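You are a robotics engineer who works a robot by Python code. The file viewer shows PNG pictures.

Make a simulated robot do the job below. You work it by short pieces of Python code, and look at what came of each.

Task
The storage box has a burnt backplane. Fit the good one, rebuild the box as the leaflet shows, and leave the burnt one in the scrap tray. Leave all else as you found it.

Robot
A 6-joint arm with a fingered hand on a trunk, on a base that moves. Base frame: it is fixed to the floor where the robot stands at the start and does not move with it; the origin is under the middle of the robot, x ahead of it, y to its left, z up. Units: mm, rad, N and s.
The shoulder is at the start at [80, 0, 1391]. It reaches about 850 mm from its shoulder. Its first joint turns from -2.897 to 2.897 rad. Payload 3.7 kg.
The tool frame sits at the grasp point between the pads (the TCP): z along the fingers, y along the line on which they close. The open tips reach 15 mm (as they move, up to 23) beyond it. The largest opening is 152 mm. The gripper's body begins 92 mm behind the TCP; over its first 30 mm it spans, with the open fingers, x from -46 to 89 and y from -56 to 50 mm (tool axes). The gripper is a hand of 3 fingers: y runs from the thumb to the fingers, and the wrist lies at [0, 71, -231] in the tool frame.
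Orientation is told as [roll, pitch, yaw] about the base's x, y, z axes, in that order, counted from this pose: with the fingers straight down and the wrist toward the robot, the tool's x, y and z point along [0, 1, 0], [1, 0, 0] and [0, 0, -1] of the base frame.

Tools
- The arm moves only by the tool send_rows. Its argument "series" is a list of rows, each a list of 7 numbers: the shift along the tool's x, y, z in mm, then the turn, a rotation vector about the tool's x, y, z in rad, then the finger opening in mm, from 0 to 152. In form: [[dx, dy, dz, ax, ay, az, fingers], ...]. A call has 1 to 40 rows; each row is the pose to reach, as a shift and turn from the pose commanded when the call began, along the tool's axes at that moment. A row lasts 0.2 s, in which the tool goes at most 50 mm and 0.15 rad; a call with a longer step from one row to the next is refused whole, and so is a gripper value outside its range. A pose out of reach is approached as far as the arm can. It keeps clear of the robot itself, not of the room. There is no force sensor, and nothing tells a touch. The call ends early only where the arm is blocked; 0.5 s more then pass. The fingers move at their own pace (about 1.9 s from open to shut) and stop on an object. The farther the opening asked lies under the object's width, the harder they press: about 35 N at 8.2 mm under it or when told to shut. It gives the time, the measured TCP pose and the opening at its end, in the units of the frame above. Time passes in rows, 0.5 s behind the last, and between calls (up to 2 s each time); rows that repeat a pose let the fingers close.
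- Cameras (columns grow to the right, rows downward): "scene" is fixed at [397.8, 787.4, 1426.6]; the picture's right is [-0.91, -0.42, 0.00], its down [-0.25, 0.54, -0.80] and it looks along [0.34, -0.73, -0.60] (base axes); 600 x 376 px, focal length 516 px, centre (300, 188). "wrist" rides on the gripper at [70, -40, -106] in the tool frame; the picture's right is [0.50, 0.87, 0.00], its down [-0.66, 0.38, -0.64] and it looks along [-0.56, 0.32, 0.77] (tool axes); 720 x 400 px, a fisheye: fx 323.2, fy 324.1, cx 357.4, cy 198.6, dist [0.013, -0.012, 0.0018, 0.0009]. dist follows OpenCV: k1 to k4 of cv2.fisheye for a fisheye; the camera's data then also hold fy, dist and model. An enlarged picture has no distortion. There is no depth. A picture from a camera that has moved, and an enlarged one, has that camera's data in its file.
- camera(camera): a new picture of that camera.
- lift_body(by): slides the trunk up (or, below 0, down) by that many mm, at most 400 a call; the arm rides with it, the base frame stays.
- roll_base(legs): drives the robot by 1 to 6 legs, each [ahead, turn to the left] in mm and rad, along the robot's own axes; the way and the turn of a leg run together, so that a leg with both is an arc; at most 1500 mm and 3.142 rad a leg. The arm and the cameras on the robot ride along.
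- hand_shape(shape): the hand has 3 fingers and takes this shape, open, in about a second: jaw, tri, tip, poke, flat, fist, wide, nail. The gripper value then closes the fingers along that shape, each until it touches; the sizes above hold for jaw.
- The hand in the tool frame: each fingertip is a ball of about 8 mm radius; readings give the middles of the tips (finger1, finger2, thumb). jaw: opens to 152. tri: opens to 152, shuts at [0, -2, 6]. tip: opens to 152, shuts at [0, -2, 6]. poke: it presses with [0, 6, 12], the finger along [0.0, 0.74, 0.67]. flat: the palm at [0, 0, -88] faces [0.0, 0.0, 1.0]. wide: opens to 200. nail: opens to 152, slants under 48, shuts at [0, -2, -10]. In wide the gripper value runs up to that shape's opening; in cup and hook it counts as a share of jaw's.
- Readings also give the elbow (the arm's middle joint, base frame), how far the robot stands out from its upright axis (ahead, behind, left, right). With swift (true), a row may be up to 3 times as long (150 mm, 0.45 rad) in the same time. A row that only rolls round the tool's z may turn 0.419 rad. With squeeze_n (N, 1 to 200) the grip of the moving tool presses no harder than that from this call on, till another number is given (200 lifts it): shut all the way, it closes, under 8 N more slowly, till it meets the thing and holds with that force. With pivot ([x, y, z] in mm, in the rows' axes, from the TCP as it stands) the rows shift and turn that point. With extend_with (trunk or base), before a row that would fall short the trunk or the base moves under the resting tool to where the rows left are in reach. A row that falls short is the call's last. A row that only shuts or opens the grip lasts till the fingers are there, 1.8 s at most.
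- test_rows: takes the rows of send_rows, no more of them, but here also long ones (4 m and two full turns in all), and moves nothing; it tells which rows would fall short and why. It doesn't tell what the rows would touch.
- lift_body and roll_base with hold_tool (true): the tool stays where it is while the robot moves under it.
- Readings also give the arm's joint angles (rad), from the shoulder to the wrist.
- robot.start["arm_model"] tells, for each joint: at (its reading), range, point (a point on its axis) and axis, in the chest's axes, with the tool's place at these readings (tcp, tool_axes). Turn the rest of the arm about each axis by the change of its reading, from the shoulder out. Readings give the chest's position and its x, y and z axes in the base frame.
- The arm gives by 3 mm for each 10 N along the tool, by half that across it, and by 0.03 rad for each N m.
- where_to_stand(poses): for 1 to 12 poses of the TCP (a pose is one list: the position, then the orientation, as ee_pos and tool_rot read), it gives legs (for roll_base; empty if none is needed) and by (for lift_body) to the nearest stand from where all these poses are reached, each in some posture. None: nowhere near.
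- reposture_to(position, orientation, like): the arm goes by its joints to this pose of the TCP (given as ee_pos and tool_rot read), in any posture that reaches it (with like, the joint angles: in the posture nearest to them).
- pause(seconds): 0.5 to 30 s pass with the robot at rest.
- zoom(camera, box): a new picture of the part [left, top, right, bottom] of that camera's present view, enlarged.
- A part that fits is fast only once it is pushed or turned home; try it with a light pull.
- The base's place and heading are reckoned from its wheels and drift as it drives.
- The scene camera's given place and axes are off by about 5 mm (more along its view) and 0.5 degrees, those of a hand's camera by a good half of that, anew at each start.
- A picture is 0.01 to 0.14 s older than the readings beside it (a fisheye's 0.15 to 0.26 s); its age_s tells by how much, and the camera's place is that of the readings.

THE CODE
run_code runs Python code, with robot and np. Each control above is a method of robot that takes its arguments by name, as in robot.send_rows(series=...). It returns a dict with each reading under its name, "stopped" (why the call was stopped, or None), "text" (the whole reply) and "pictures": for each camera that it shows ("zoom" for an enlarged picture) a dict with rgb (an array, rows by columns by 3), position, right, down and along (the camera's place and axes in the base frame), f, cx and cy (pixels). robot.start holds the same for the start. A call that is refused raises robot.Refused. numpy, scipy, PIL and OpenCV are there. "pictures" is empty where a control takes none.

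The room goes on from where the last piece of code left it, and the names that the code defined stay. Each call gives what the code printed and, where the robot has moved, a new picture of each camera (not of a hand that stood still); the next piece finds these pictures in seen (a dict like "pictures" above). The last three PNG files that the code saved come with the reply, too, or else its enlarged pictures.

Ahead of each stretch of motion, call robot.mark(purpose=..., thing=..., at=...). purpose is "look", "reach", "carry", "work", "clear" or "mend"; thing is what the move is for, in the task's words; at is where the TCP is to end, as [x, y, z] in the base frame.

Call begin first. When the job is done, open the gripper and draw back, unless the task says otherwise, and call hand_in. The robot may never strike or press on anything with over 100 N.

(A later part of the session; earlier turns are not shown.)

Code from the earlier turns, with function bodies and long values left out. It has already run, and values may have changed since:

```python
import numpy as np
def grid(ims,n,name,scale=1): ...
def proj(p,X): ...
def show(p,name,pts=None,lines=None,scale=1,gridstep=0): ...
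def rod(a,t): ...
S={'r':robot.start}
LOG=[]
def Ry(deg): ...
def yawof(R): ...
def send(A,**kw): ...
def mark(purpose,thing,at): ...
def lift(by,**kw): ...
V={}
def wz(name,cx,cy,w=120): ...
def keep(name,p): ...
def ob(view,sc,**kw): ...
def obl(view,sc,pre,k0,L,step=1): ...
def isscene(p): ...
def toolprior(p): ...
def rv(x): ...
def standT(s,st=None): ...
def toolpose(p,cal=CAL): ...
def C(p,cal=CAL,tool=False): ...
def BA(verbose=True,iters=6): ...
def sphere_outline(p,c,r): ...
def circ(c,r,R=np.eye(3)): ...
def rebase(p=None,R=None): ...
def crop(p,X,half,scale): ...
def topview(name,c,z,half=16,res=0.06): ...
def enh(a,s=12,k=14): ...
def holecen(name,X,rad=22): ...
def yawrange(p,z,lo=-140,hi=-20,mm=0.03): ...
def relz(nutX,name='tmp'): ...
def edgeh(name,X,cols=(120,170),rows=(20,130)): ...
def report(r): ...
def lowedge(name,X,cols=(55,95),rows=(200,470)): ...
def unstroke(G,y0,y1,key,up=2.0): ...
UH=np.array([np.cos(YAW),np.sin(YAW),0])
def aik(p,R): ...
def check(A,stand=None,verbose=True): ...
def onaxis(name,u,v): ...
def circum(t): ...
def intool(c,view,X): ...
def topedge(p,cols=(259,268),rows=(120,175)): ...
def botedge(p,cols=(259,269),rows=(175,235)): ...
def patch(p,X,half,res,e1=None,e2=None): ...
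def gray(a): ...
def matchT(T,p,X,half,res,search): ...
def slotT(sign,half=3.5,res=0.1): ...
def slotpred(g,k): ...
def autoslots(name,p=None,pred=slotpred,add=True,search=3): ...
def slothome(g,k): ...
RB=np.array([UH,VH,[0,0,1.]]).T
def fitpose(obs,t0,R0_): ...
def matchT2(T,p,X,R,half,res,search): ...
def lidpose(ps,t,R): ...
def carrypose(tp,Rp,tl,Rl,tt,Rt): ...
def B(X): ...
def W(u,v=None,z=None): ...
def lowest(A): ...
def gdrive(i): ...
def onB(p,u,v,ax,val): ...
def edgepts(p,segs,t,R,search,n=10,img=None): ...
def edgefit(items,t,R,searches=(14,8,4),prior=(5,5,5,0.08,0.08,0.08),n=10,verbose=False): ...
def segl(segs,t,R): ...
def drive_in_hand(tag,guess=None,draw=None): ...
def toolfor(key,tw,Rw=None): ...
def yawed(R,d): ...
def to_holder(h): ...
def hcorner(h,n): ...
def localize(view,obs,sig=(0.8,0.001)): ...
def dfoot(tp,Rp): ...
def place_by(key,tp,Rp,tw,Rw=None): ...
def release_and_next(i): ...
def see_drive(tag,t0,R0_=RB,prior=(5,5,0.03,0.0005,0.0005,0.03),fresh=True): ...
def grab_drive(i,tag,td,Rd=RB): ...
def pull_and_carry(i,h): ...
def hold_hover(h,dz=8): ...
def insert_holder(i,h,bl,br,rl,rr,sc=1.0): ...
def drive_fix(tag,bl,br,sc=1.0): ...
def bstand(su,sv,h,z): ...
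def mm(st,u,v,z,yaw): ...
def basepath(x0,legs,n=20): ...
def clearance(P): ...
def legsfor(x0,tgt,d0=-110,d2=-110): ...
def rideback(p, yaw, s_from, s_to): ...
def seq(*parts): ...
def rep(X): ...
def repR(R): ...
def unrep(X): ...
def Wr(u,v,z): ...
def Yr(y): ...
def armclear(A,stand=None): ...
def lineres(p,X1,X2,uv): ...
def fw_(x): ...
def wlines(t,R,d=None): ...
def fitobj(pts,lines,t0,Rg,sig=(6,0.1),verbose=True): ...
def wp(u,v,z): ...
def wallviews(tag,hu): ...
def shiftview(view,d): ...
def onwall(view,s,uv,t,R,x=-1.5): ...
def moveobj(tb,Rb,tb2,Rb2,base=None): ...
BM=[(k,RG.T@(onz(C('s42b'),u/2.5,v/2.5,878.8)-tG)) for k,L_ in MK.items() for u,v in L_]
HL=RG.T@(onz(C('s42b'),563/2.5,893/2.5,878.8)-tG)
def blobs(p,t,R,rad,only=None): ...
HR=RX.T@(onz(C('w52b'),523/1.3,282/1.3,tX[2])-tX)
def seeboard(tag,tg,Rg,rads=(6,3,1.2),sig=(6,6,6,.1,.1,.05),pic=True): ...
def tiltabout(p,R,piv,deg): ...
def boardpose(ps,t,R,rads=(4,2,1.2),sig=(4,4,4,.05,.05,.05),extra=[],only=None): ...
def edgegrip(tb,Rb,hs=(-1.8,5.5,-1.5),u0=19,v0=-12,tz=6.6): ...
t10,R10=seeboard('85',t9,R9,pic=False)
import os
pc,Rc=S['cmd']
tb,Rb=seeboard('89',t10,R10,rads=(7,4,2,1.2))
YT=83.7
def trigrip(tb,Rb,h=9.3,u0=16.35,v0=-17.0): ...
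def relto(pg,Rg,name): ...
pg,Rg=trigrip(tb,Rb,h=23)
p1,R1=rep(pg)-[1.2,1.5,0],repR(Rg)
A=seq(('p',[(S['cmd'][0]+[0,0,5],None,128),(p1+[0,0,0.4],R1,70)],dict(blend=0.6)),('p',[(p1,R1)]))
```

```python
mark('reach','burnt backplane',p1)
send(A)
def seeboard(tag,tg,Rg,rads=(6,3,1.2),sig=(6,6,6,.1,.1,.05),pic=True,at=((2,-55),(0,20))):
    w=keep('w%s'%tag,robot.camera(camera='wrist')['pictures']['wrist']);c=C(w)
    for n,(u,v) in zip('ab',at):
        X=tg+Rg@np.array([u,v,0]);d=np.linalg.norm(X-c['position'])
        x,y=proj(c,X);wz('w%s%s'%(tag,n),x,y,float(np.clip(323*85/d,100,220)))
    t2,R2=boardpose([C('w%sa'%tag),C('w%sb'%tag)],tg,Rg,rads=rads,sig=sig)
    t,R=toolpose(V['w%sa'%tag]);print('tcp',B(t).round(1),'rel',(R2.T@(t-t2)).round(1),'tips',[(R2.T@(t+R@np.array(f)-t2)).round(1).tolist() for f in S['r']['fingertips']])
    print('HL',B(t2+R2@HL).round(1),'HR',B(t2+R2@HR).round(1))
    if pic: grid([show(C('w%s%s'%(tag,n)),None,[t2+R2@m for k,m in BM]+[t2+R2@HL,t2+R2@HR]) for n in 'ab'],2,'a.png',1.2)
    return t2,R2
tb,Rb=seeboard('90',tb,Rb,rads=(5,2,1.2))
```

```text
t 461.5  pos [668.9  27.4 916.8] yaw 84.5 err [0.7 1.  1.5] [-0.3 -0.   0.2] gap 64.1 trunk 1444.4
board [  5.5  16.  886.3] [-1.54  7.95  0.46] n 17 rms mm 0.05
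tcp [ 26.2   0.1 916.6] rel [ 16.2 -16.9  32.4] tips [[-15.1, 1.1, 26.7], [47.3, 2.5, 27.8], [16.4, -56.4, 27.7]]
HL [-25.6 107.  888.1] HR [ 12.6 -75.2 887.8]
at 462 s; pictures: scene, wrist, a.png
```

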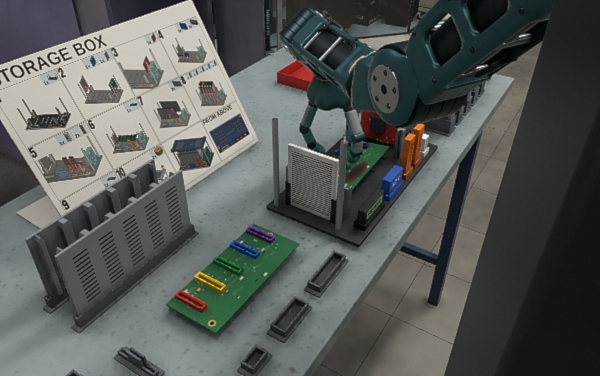

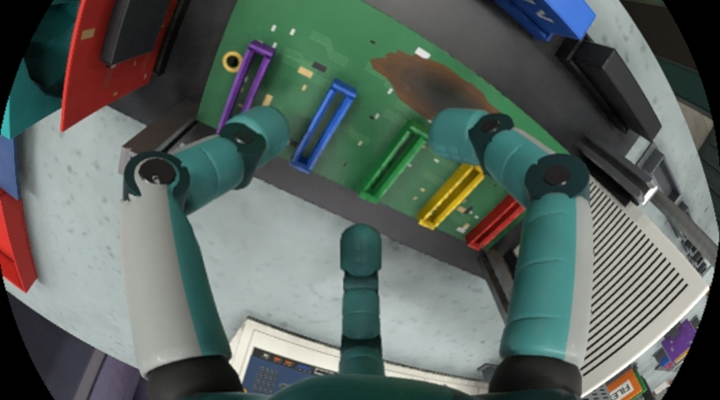

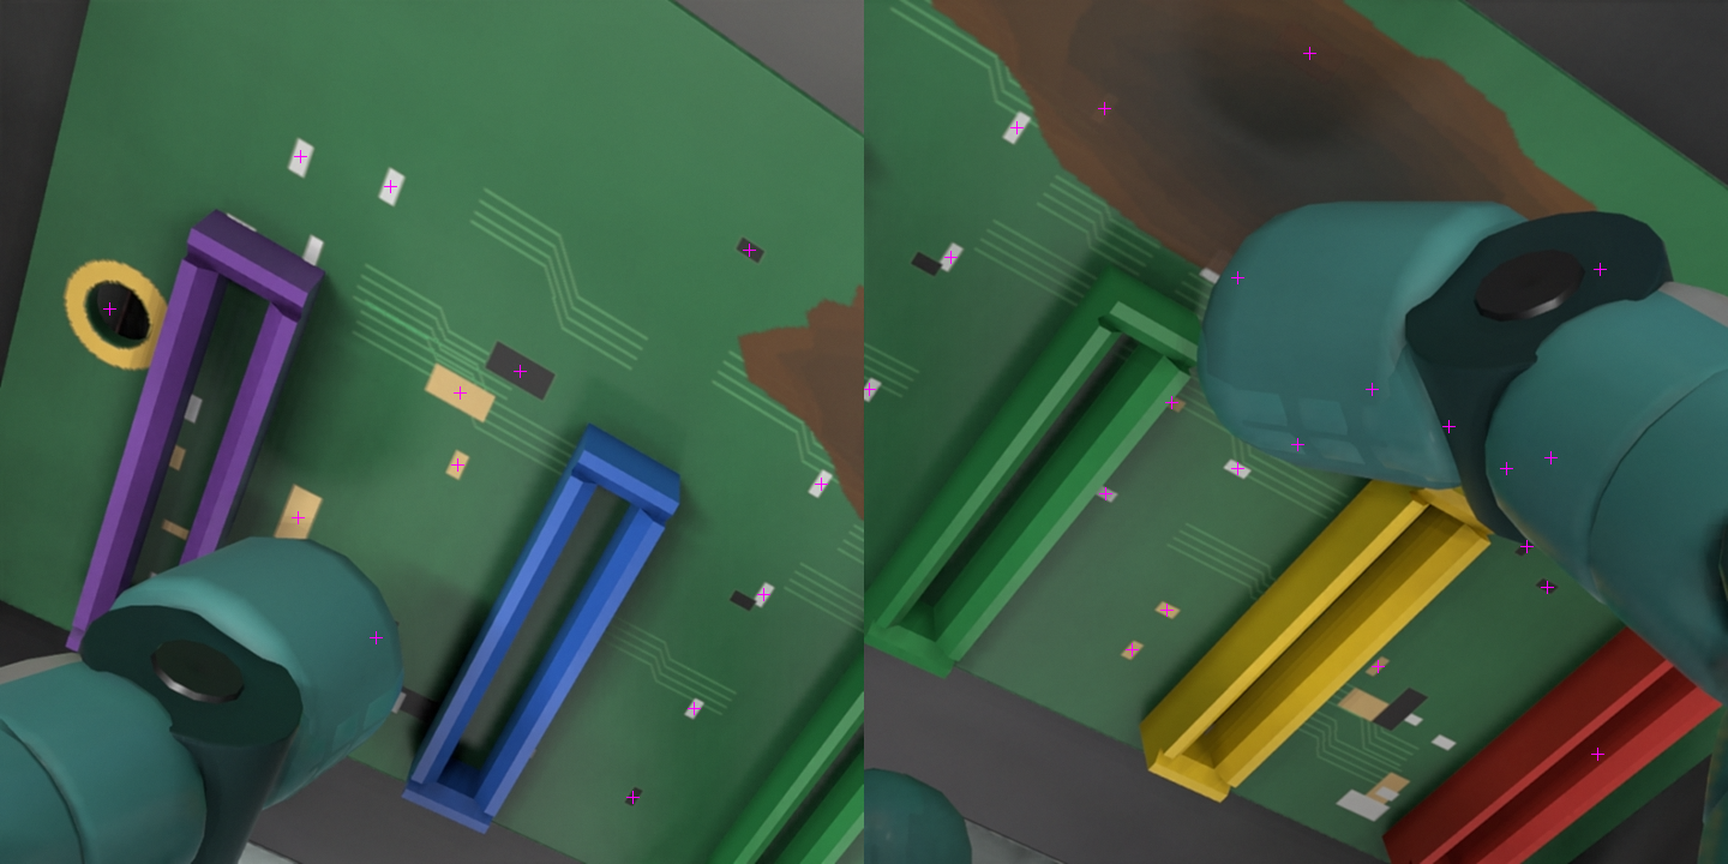

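```python
r=robot.camera(camera='wrist');print(r['text']);print(S['r']['text'])
```

```text
taken
t: 461.5
ee_pos: [668.9, 27.4, 916.8]
tool_rot: [0.135, 0.031, 1.474]
finger_gap: 64.1
shape: jaw
fingertips: [[31.2, 18.1, 5.5], [-31.2, 19.3, 4.6], [-0.1, -39.5, 4.9]]
joint angles: [-0.675, 0.578, 0.0, 0.995, -0.7, -1.314, -2.066]
elbow: [495.6, 255.8, 1178.3]
joints allow a turn about the tool's z of: [0.524, -0.698]
trunk travel left (down, up): [-806.0, 34.0]
robot x, y, heading: [303.1, 460.9, -1.313]
stands out: [594.0, 268.0, 358.0, 304.0]
chest position: [303.4, 464.2, 1444.4]
chest axes: [[0.2543, -0.9671, 0.0], [0.9671, 0.2543, -0.0001], [0.0001, 0.0, 1.0]]
at 462 s; pictures: none, as the robot has not moved
```

```python
pg,Rg=trigrip(tb,Rb,h=18)
p1,R1=relto(pg,Rg,'w90a')
print((p1-S['cmd'][0]).round(1))
A=seq(('p',[(p1+[0,0,0.4],R1,74)],dict(v=4)),('p',[(p1,R1)]))
send(A);print(S['r']['fingertips'])
tb,Rb=seeboard('91',tb,Rb,rads=(5,2,1.2))
```

```text
[-1.  -0.3 -8.1]
t 462.6  pos [667.7  27.  908.8] yaw 83.9 err [0.4 0.8 1.5] [ 0.   0.  -0.1] gap 73.3 trunk 1444.2
[[38.9, 21.8, 6.3], [-39.1, 21.5, 5.9], [0.1, -44.6, 5.4]]
board [  4.8  16.9 885.1] [-1.59  7.77  0.34] n 20 rms mm 0.05
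tcp [ 25.1  -0.1 908.7] rel [ 16.9 -17.8  25.6] tips [[-22.0, 4.2, 19.6], [56.0, 3.6, 19.6], [16.6, -62.4, 19.9]]
HL [-26.2 108.  886.7] HR [ 11.7 -74.4 886.7]
at 463 s; pictures: scene, wrist, a.png
```

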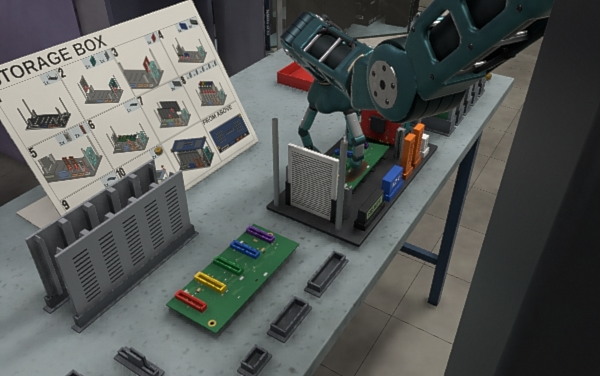

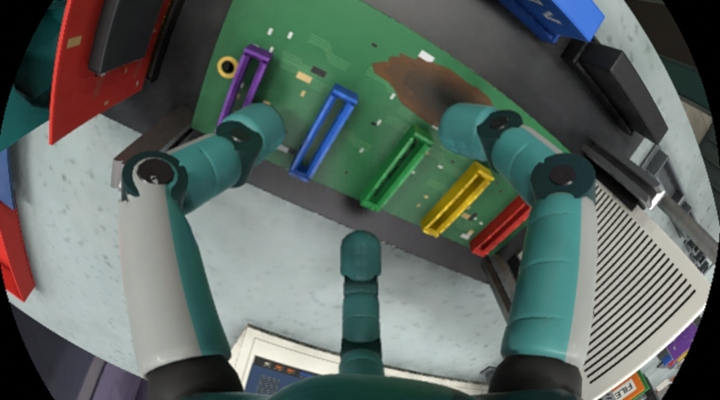

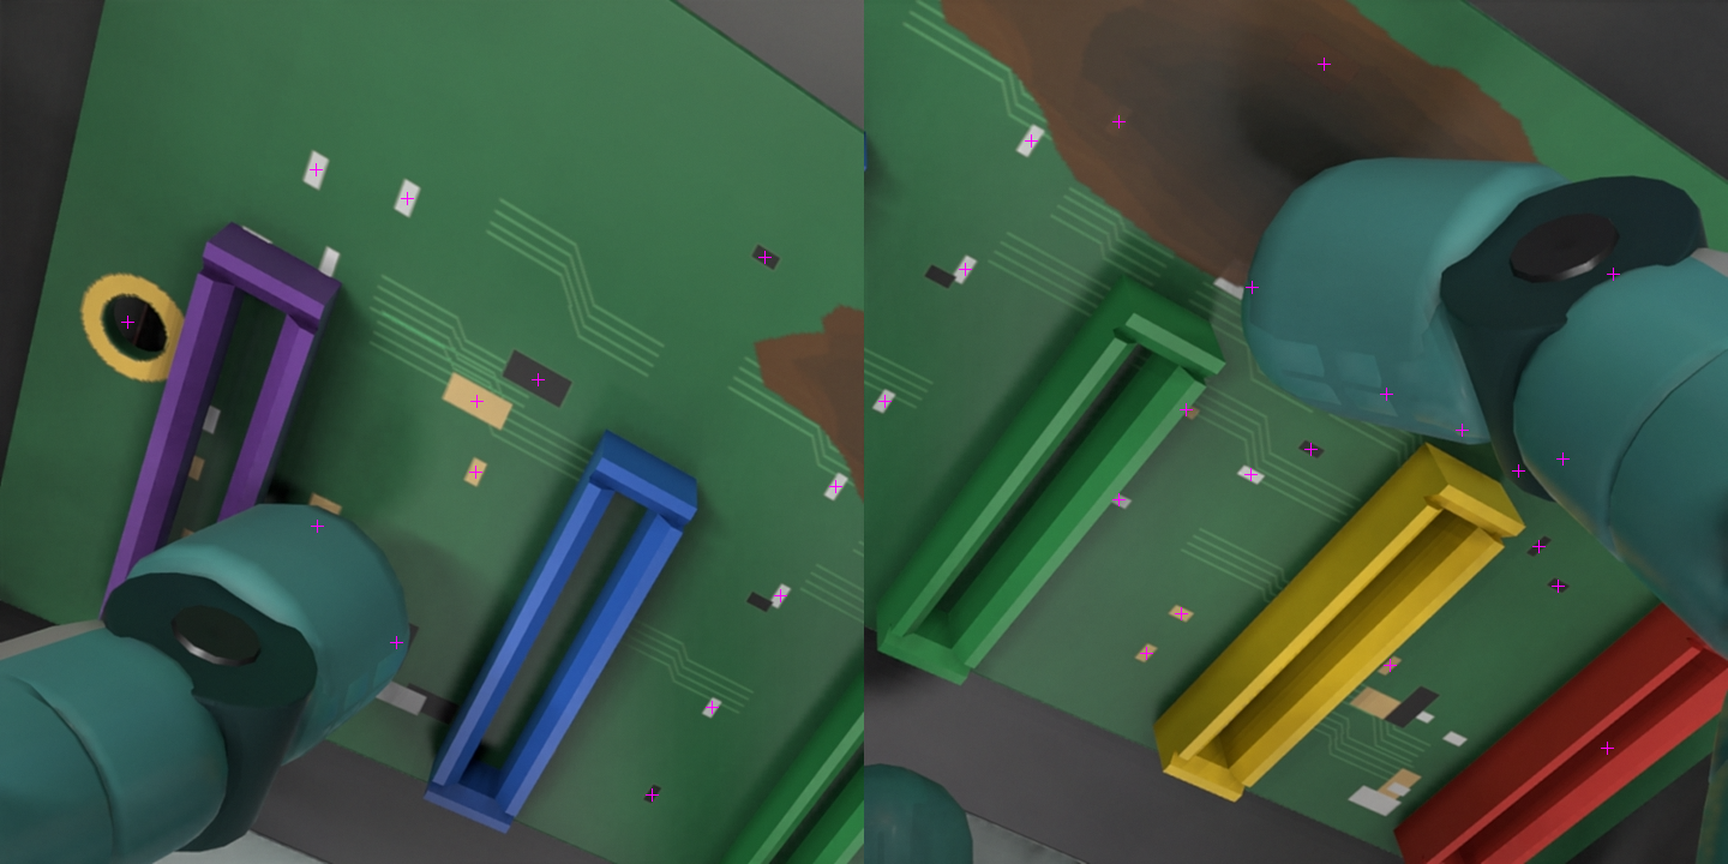

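```python
pg,Rg=trigrip(tb,Rb,h=8.3)
p1,R1=relto(pg,Rg,'w91a')
print((p1-S['cmd'][0]).round(1))
A=seq(('p',[(p1+[0,0,0.4],R1,74)],dict(v=6)),('p',[(p1,R1)]))
send(A);print(S['r']['fingertips'])
tb,Rb=seeboard('92',tb,Rb,rads=(5,2,1.2))
```

```text
[ -1.9   0.7 -10.8]
t 463.8  pos [668.8  27.4 898.6] yaw 84.1 err [3.5 0.5 2.2] [-0.1  0.2 -0.2] gap 73.9 trunk 1444.2
[[38.6, 23.4, 6.2], [-39.1, 21.5, 5.9], [0.1, -44.6, 5.4]]
board [  7.7  16.2 886.1] [-1.4   7.29  0.42] n 21 rms mm 0.06
tcp [ 25.6   0.4 898.9] rel [ 16.1 -16.2  14.6] tips [[-22.5, 7.3, 8.7], [55.2, 5.1, 8.2], [15.8, -60.8, 9.4]]
HL [-23.4 107.2 887.8] HR [ 14.7 -75.1 887.5]
at 464 s; pictures: scene, wrist, a.png
```

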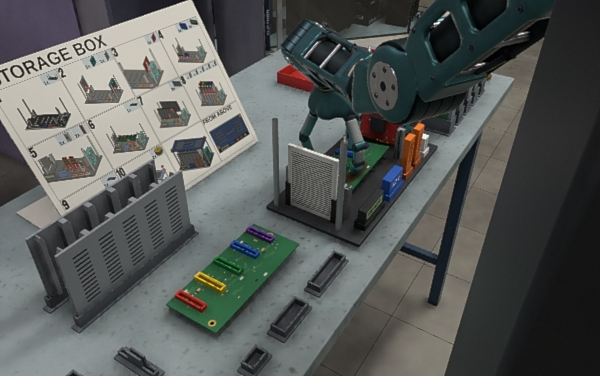

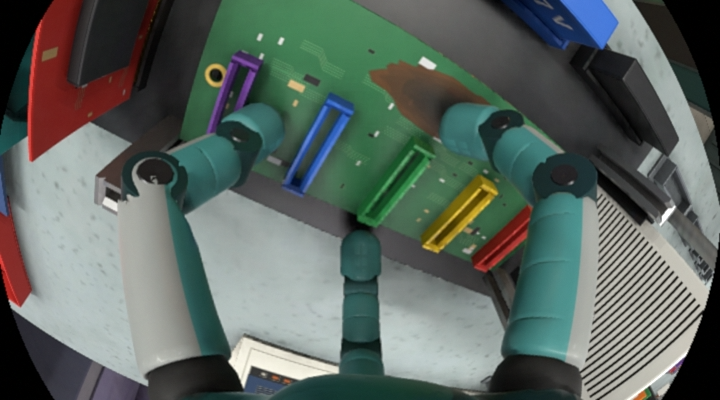

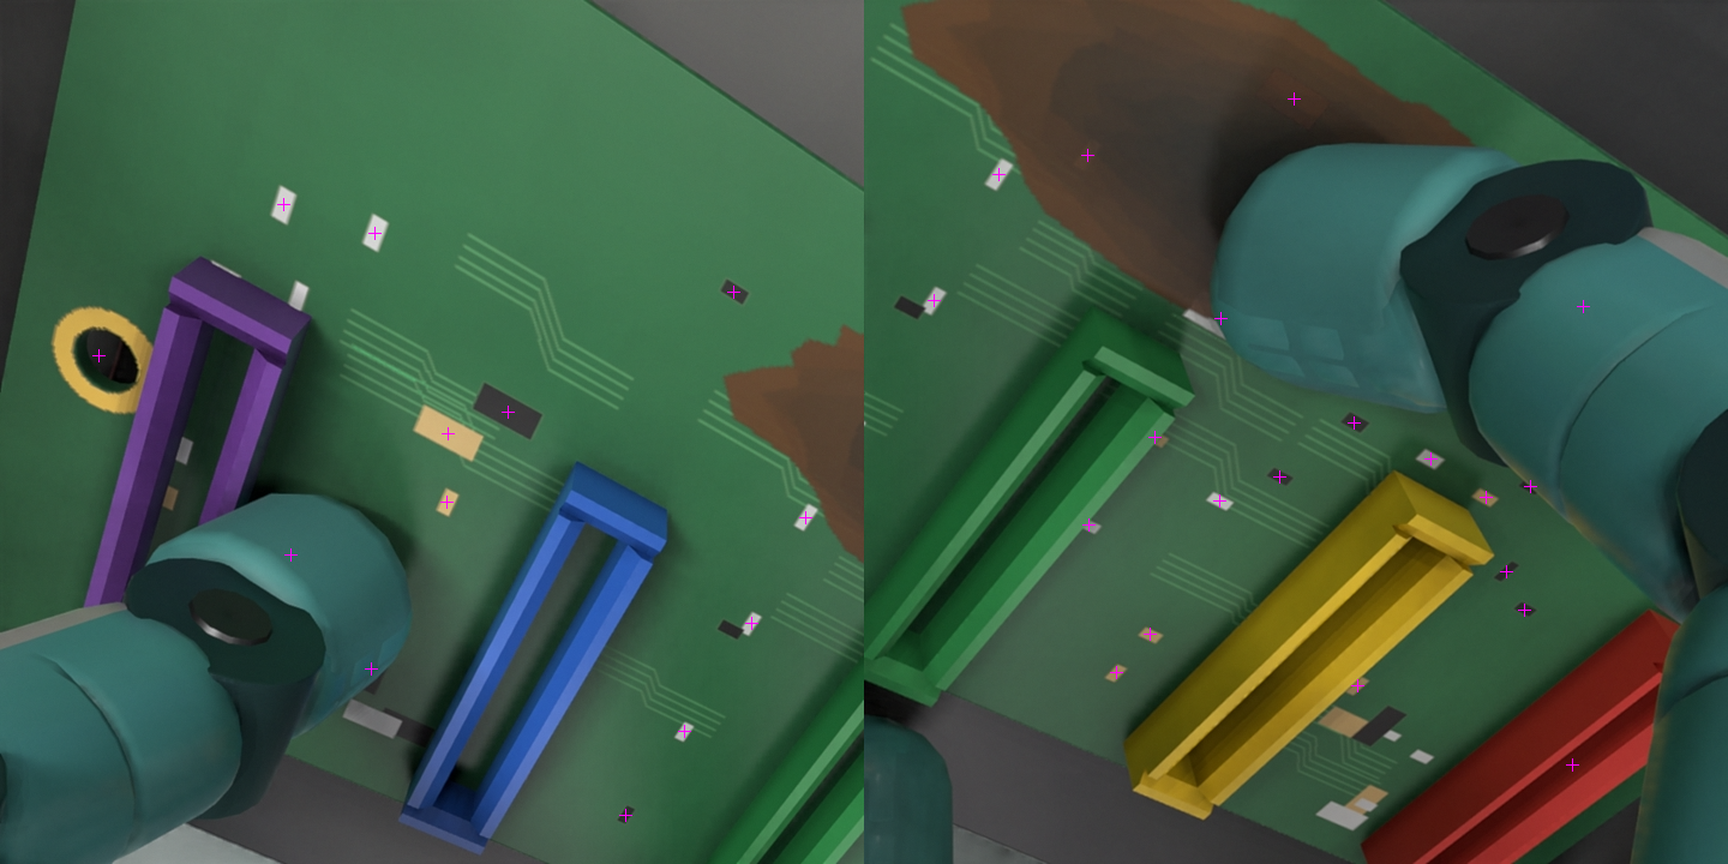

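```python
pc,Rc=S['cmd']
A=[(pc,Rc,g) for g in (68,63,58,53,48)]+[(pc+[0,0,-0.3],Rc,48)]
send(A,squeeze_n=10);print(S['r']['fingertips'])
tb,Rb=seeboard('93',tb,Rb,rads=(5,2,1.2))
```

```text
t 465.3  pos [669.   27.4 898.4] yaw 84.2 err [3.7 0.5 2.3] [-0.2  0.  -0.1] gap 56.0 trunk 1443.7
[[29.8, 18.7, 5.3], [-28.2, 16.9, 4.5], [0.1, -33.3, 4.9]]
board [  6.7  16.1 886.3] [-1.58  7.97  0.53] n 18 rms mm 0.05
tcp [ 25.3   0.3 898.6] rel [ 16.6 -16.4  14.3] tips [[-13.1, 2.4, 8.9], [44.9, 0.4, 9.9], [16.3, -49.7, 9.5]]
HL [-24.5 107.1 888. ] HR [ 13.9 -75.1 887.9]
at 465 s; pictures: scene, wrist, a.png
```

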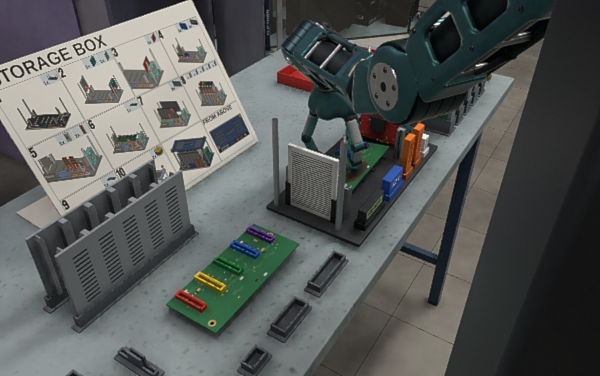

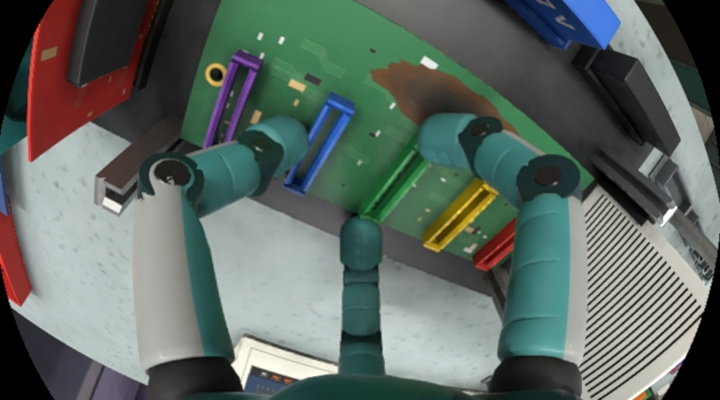

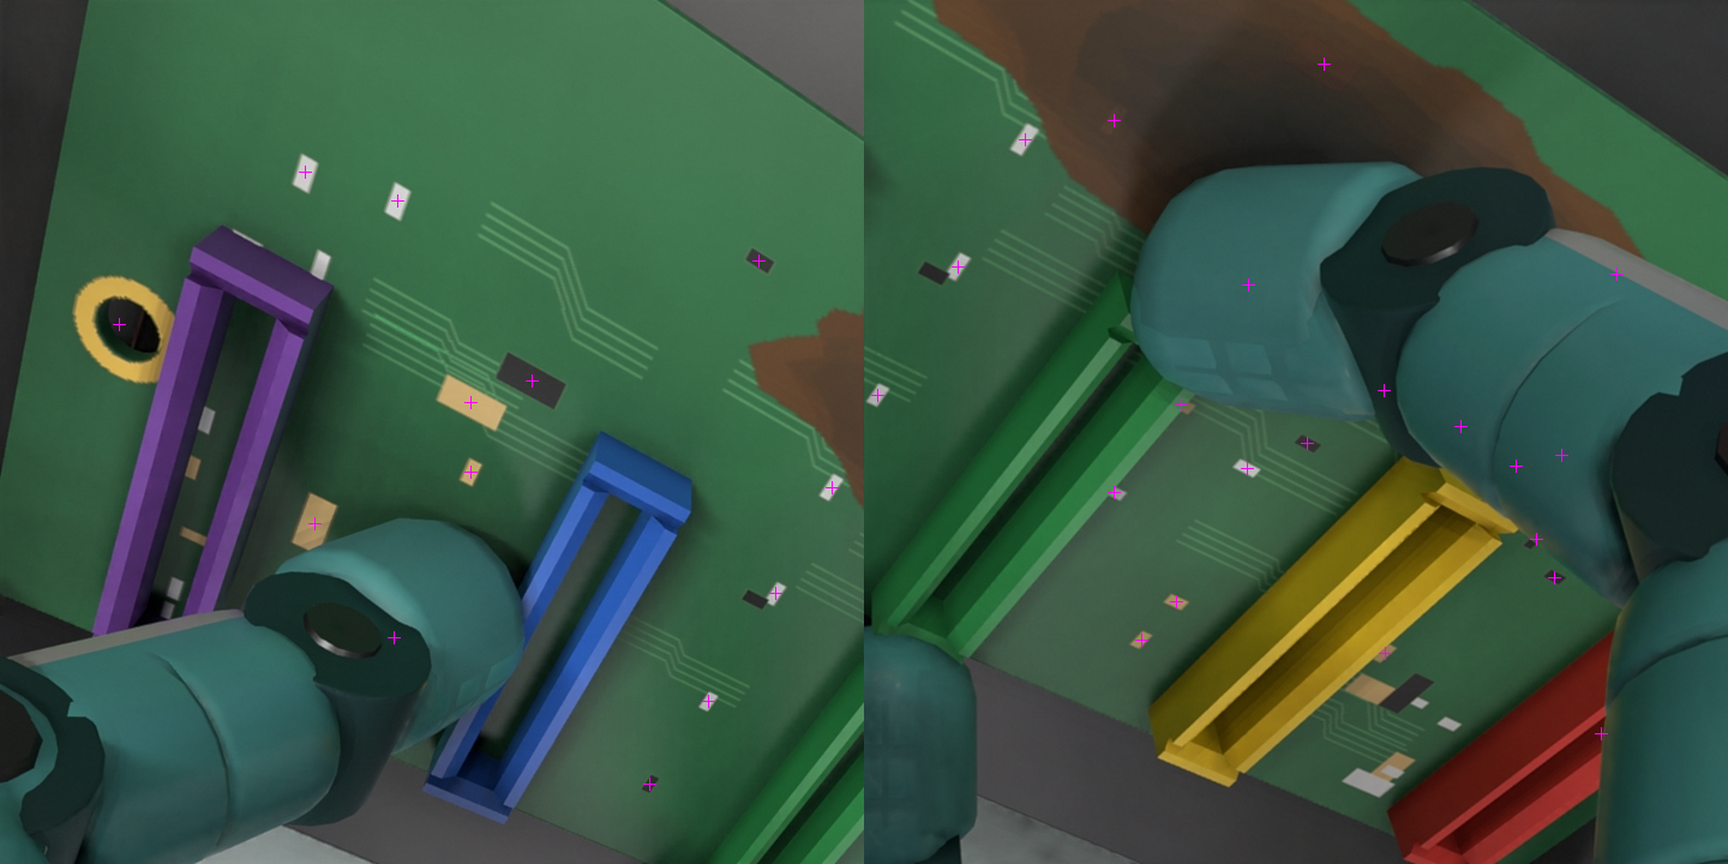

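```python
pc,Rc=S['cmd']
mark('carry','burnt backplane',pc+[0,0,12])
A=[(pc+[0,0,z],Rc,48) for z in (2,5,9,11.7,12)]
send(A);print(S['r']['fingertips'])
tb,Rb=seeboard('94',tb+[0,0,9],Rb,rads=(7,4,2,1.2))
```

```text
t 466.7  pos [668.2  27.8 908.6] yaw 84.2 err [2.9 0.9 0.5] [-0.2  0.  -0.1] gap 47.7 trunk 1444.1
[[28.2, 16.5, 6.2], [-28.0, 16.4, 5.8], [0.2, -29.6, 5.0]]
board [  5.9  16.6 891.1] [1.25 8.12 0.  ] n 18 rms mm 0.05
tcp [ 24.7   0.3 908.7] rel [ 16.1 -15.9  20.5] tips [[-12.1, 0.2, 13.2], [44.1, 0.2, 14.0], [16.0, -45.7, 17.0]]
HL [-24.1 107.8 897.4] HR [ 11.9 -74.6 888.2]
at 467 s; pictures: scene, wrist, a.png
```

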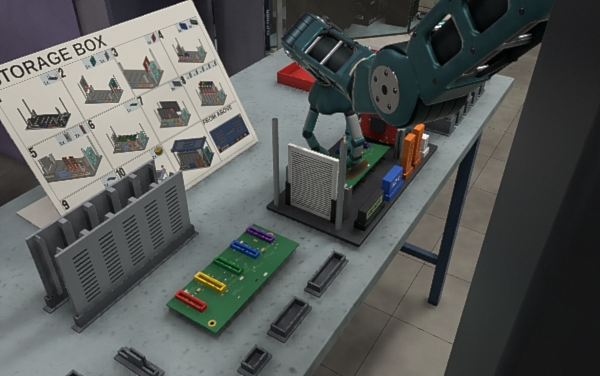

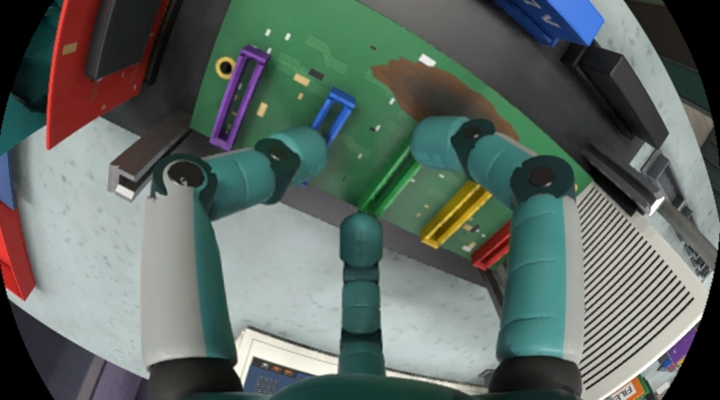

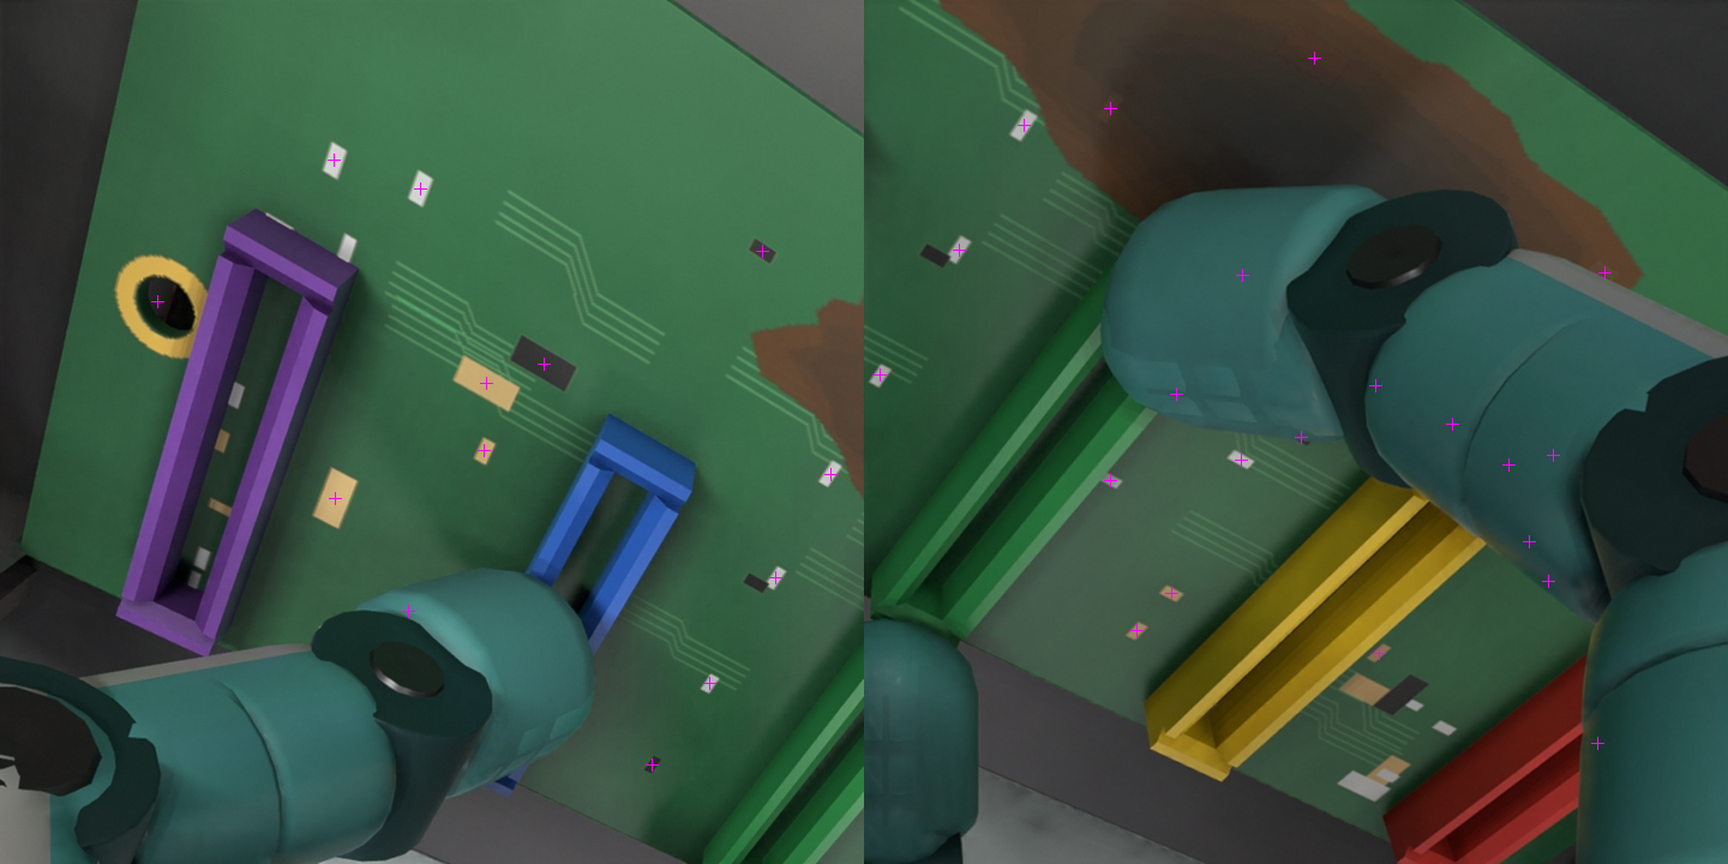

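```python
c=C('w94')
X=tb+Rb@np.array([43.6,-100,0]);print(B(X),proj(c,X))
x,y=proj(c,X);wz('w94c',x-10,y+10,110)
X2=tb+Rb@np.array([43.6,100,0]);x,y=proj(c,X2);print(B(X2));wz('w94d',x,y,110)
X3=tb+Rb@np.array([-43.6,-100,0]);print(B(X3),B(tb+Rb@np.array([-43.6,100,0])))
gl=[[W(47.5,-80.3,z) for z in (871,933.4)],[W(47.5,v,880) for v in (-80.3,-92)],[W(47.5,118.9,z) for z in (871,933.4)]]
grid([show(C('w94c'),None,None,None),show(C('w94c'),None,[X],gl),show(C('w94d'),None,[X2],gl),show(C('w91a'),None,None,gl)],2,'a.png',1.2)
```

```text
[ 48.9  -83.28 882.74] [188.23 126.09]
[ 49.21 116.67 887.1 ]
[-37.43 -83.41 895.05] [-37.12 116.54 899.41]
at 467 s; pictures: a.png
```

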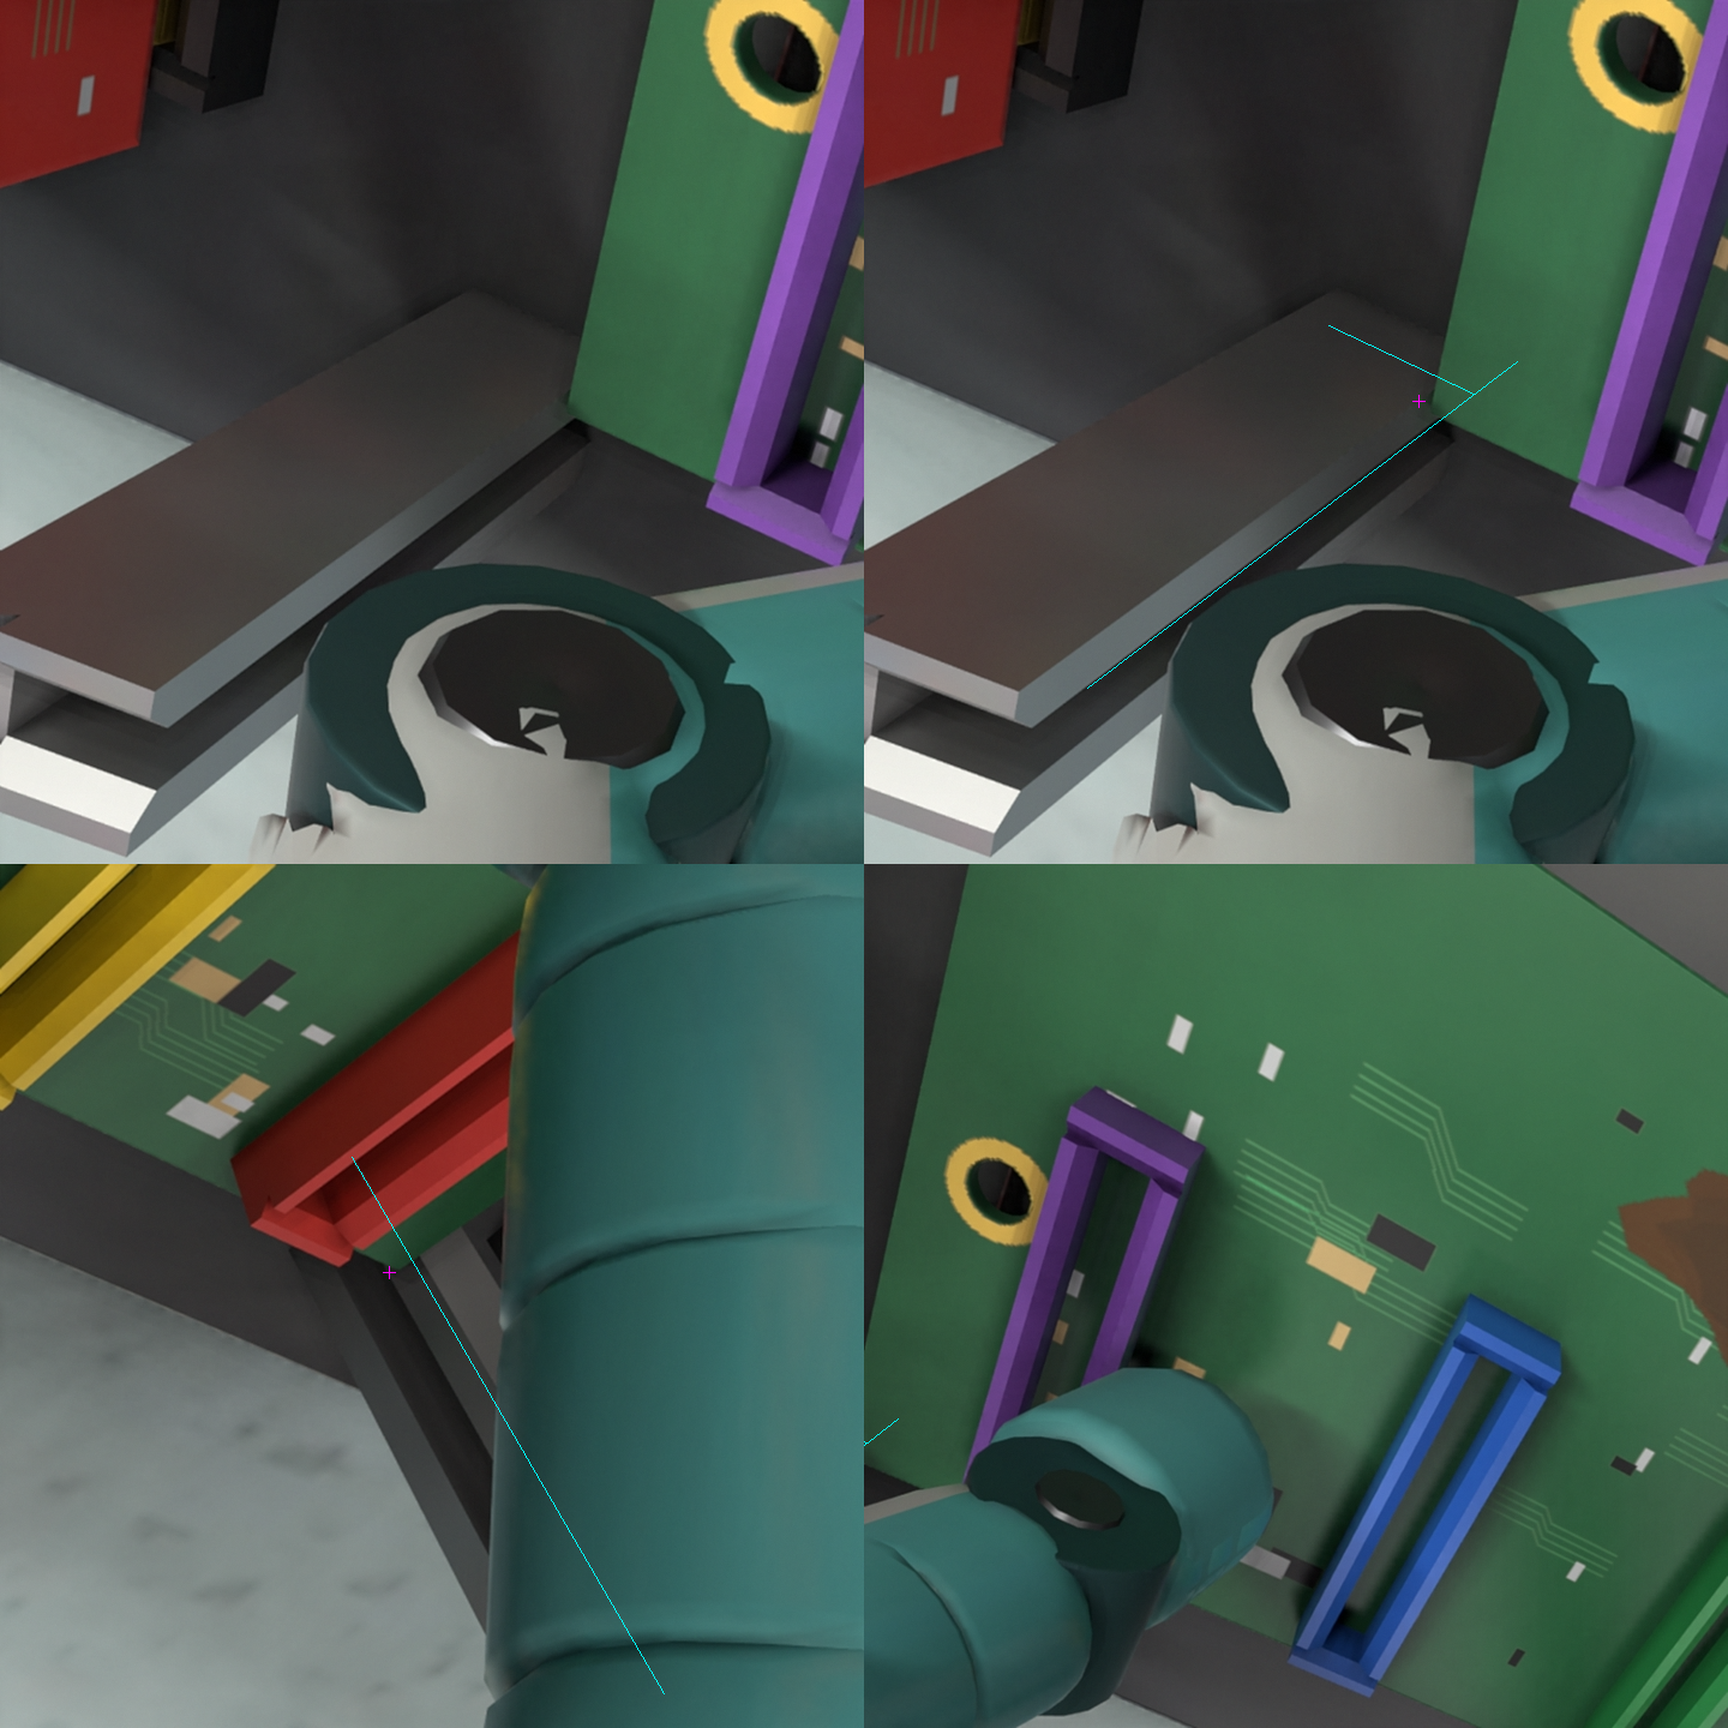

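```python
pc,Rc=S['cmd']
mark('mend','burnt backplane',pc+[0,0,-4])
fu=repR(np.eye(3))@UH
A=[(pc+[0,0,-2]-0.6*fu,Rc,48),(pc+[0,0,-3.5]-1.2*fu,Rc,53),(pc+[0,0,-4]-1.5*fu,Rc,62),(pc+[0,0,-4]-1.5*fu,Rc,72),(pc+[0,0,-4.3]-1.5*fu,Rc,72),(pc+[0,0,-4.6]-1.5*fu,Rc,72)]
send(A);print(S['r']['fingertips'])
tb,Rb=seeboard('95',tb+[0,0,-4.5],rod(UH,np.radians(-2.8))@Rb,rads=(7,4,2,1.2))
```

```text
t 468.6  pos [665.1  28.3 905.3] yaw 84.2 err [1.3 1.3 1.8] [-0.2  0.  -0.1] gap 71.3 trunk 1444.1
[[39.8, 21.8, 6.3], [-37.7, 22.2, 6.4], [-0.3, -44.5, 5.7]]
board [  4.5  16.6 886.3] [-1.53  7.74  0.05] n 22 rms mm 0.06
tcp [ 22.    0.4 905.1] rel [ 14.9 -16.8  20.6] tips [[-25.0, 4.9, 14.2], [52.5, 5.6, 14.1], [15.4, -61.3, 15.1]]
HL [-26.  107.9 888. ] HR [ 10.9 -74.6 887.9]
at 469 s; pictures: scene, wrist, a.png
```

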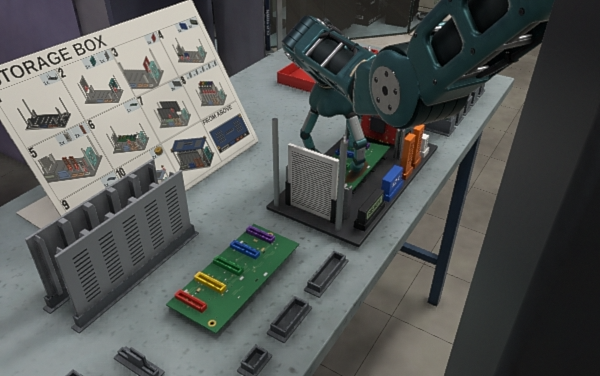

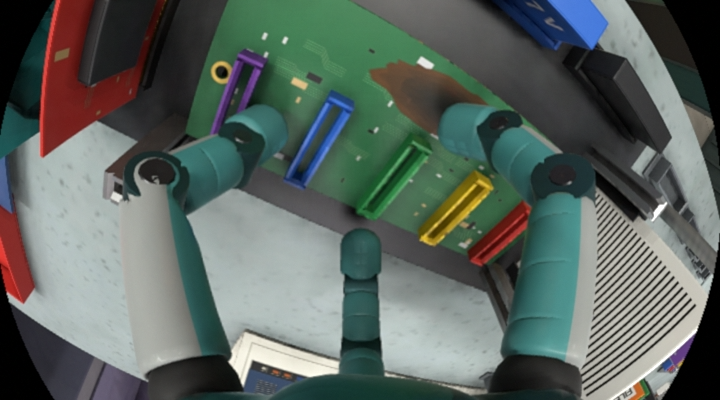

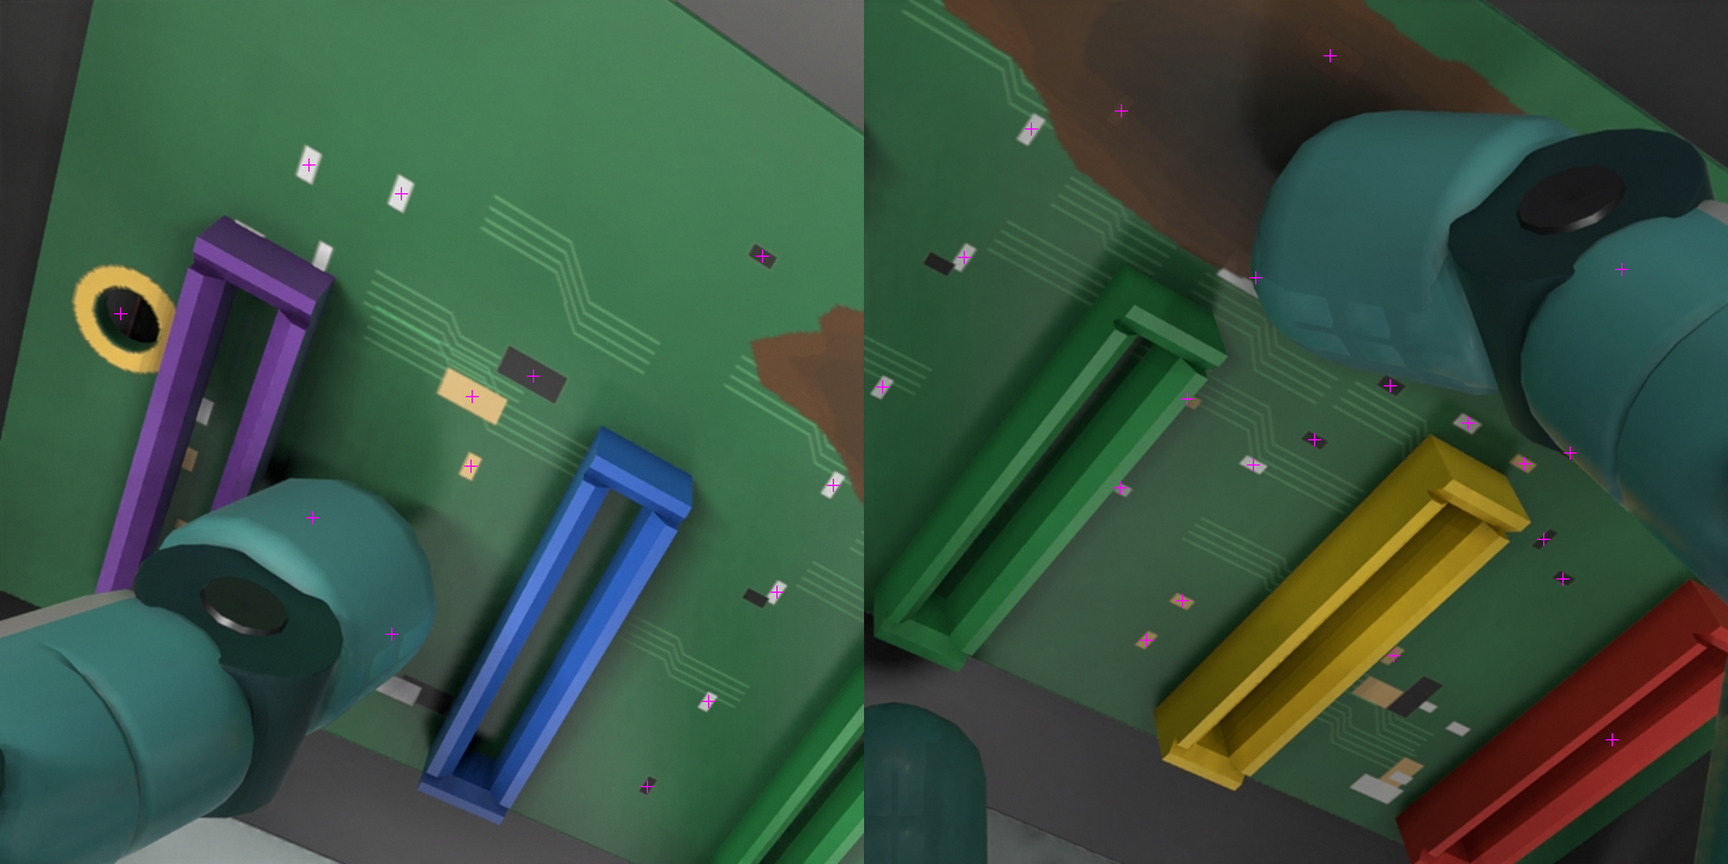

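```python
Rb2=Rb@rod([1,0,0],np.radians(0.6))
pg,Rg=trigrip(tb,Rb2,h=8.0,u0=15.2,v0=-17.0)
p1,R1=relto(pg,Rg,'w95a')
print((p1-S['cmd'][0]).round(1))
mark('reach','burnt backplane',p1)
dn=R1[:,2]
A=seq(('p',[(p1,R1,72)],dict(v=4)))+[(p1,R1,68),(p1+0.3*dn,R1,63),(p1+0.6*dn,R1,58),(p1+0.9*dn,R1,52),(p1+1.1*dn,R1,46),(p1+1.2*dn,R1,42),(p1+1.3*dn,R1,42)]
send(A,squeeze_n=13);print(S['r']['fingertips'])
tb,Rb=seeboard('96',tb,Rb,rads=(5,2,1.2))
c=C('w96');X=tb+Rb@np.array([43.6,-98.8,0]);x,y=proj(c,X);wz('w96c',x,y,60);show(C('w96c'),'b.png',[X])
```

```text
[-0.6 -0.5 -6.4]
t 472.0  pos [664.6  27.9 898.6] yaw 84.1 err [1.6 1.4 2.8] [-0.1 -0.1  0.2] gap 55.1 trunk 1444.2
[[29.5, 16.9, 5.7], [-29.2, 17.7, 5.7], [-0.4, -33.3, 5.2]]
board [  3.4  16.7 886.3] [-1.67  7.75  0.8 ] n 18 rms mm 0.04
tcp [ 21.7  -0.1 898.6] rel [ 16.2 -17.4  14.1] tips [[-13.2, -0.2, 8.6], [45.5, 0.2, 8.8], [16.4, -50.6, 8.5]]
HL [-28.2 107.6 887.8] HR [ 11.1 -74.5 888. ]
at 472 s; pictures: scene, wrist, a.png, b.png
```

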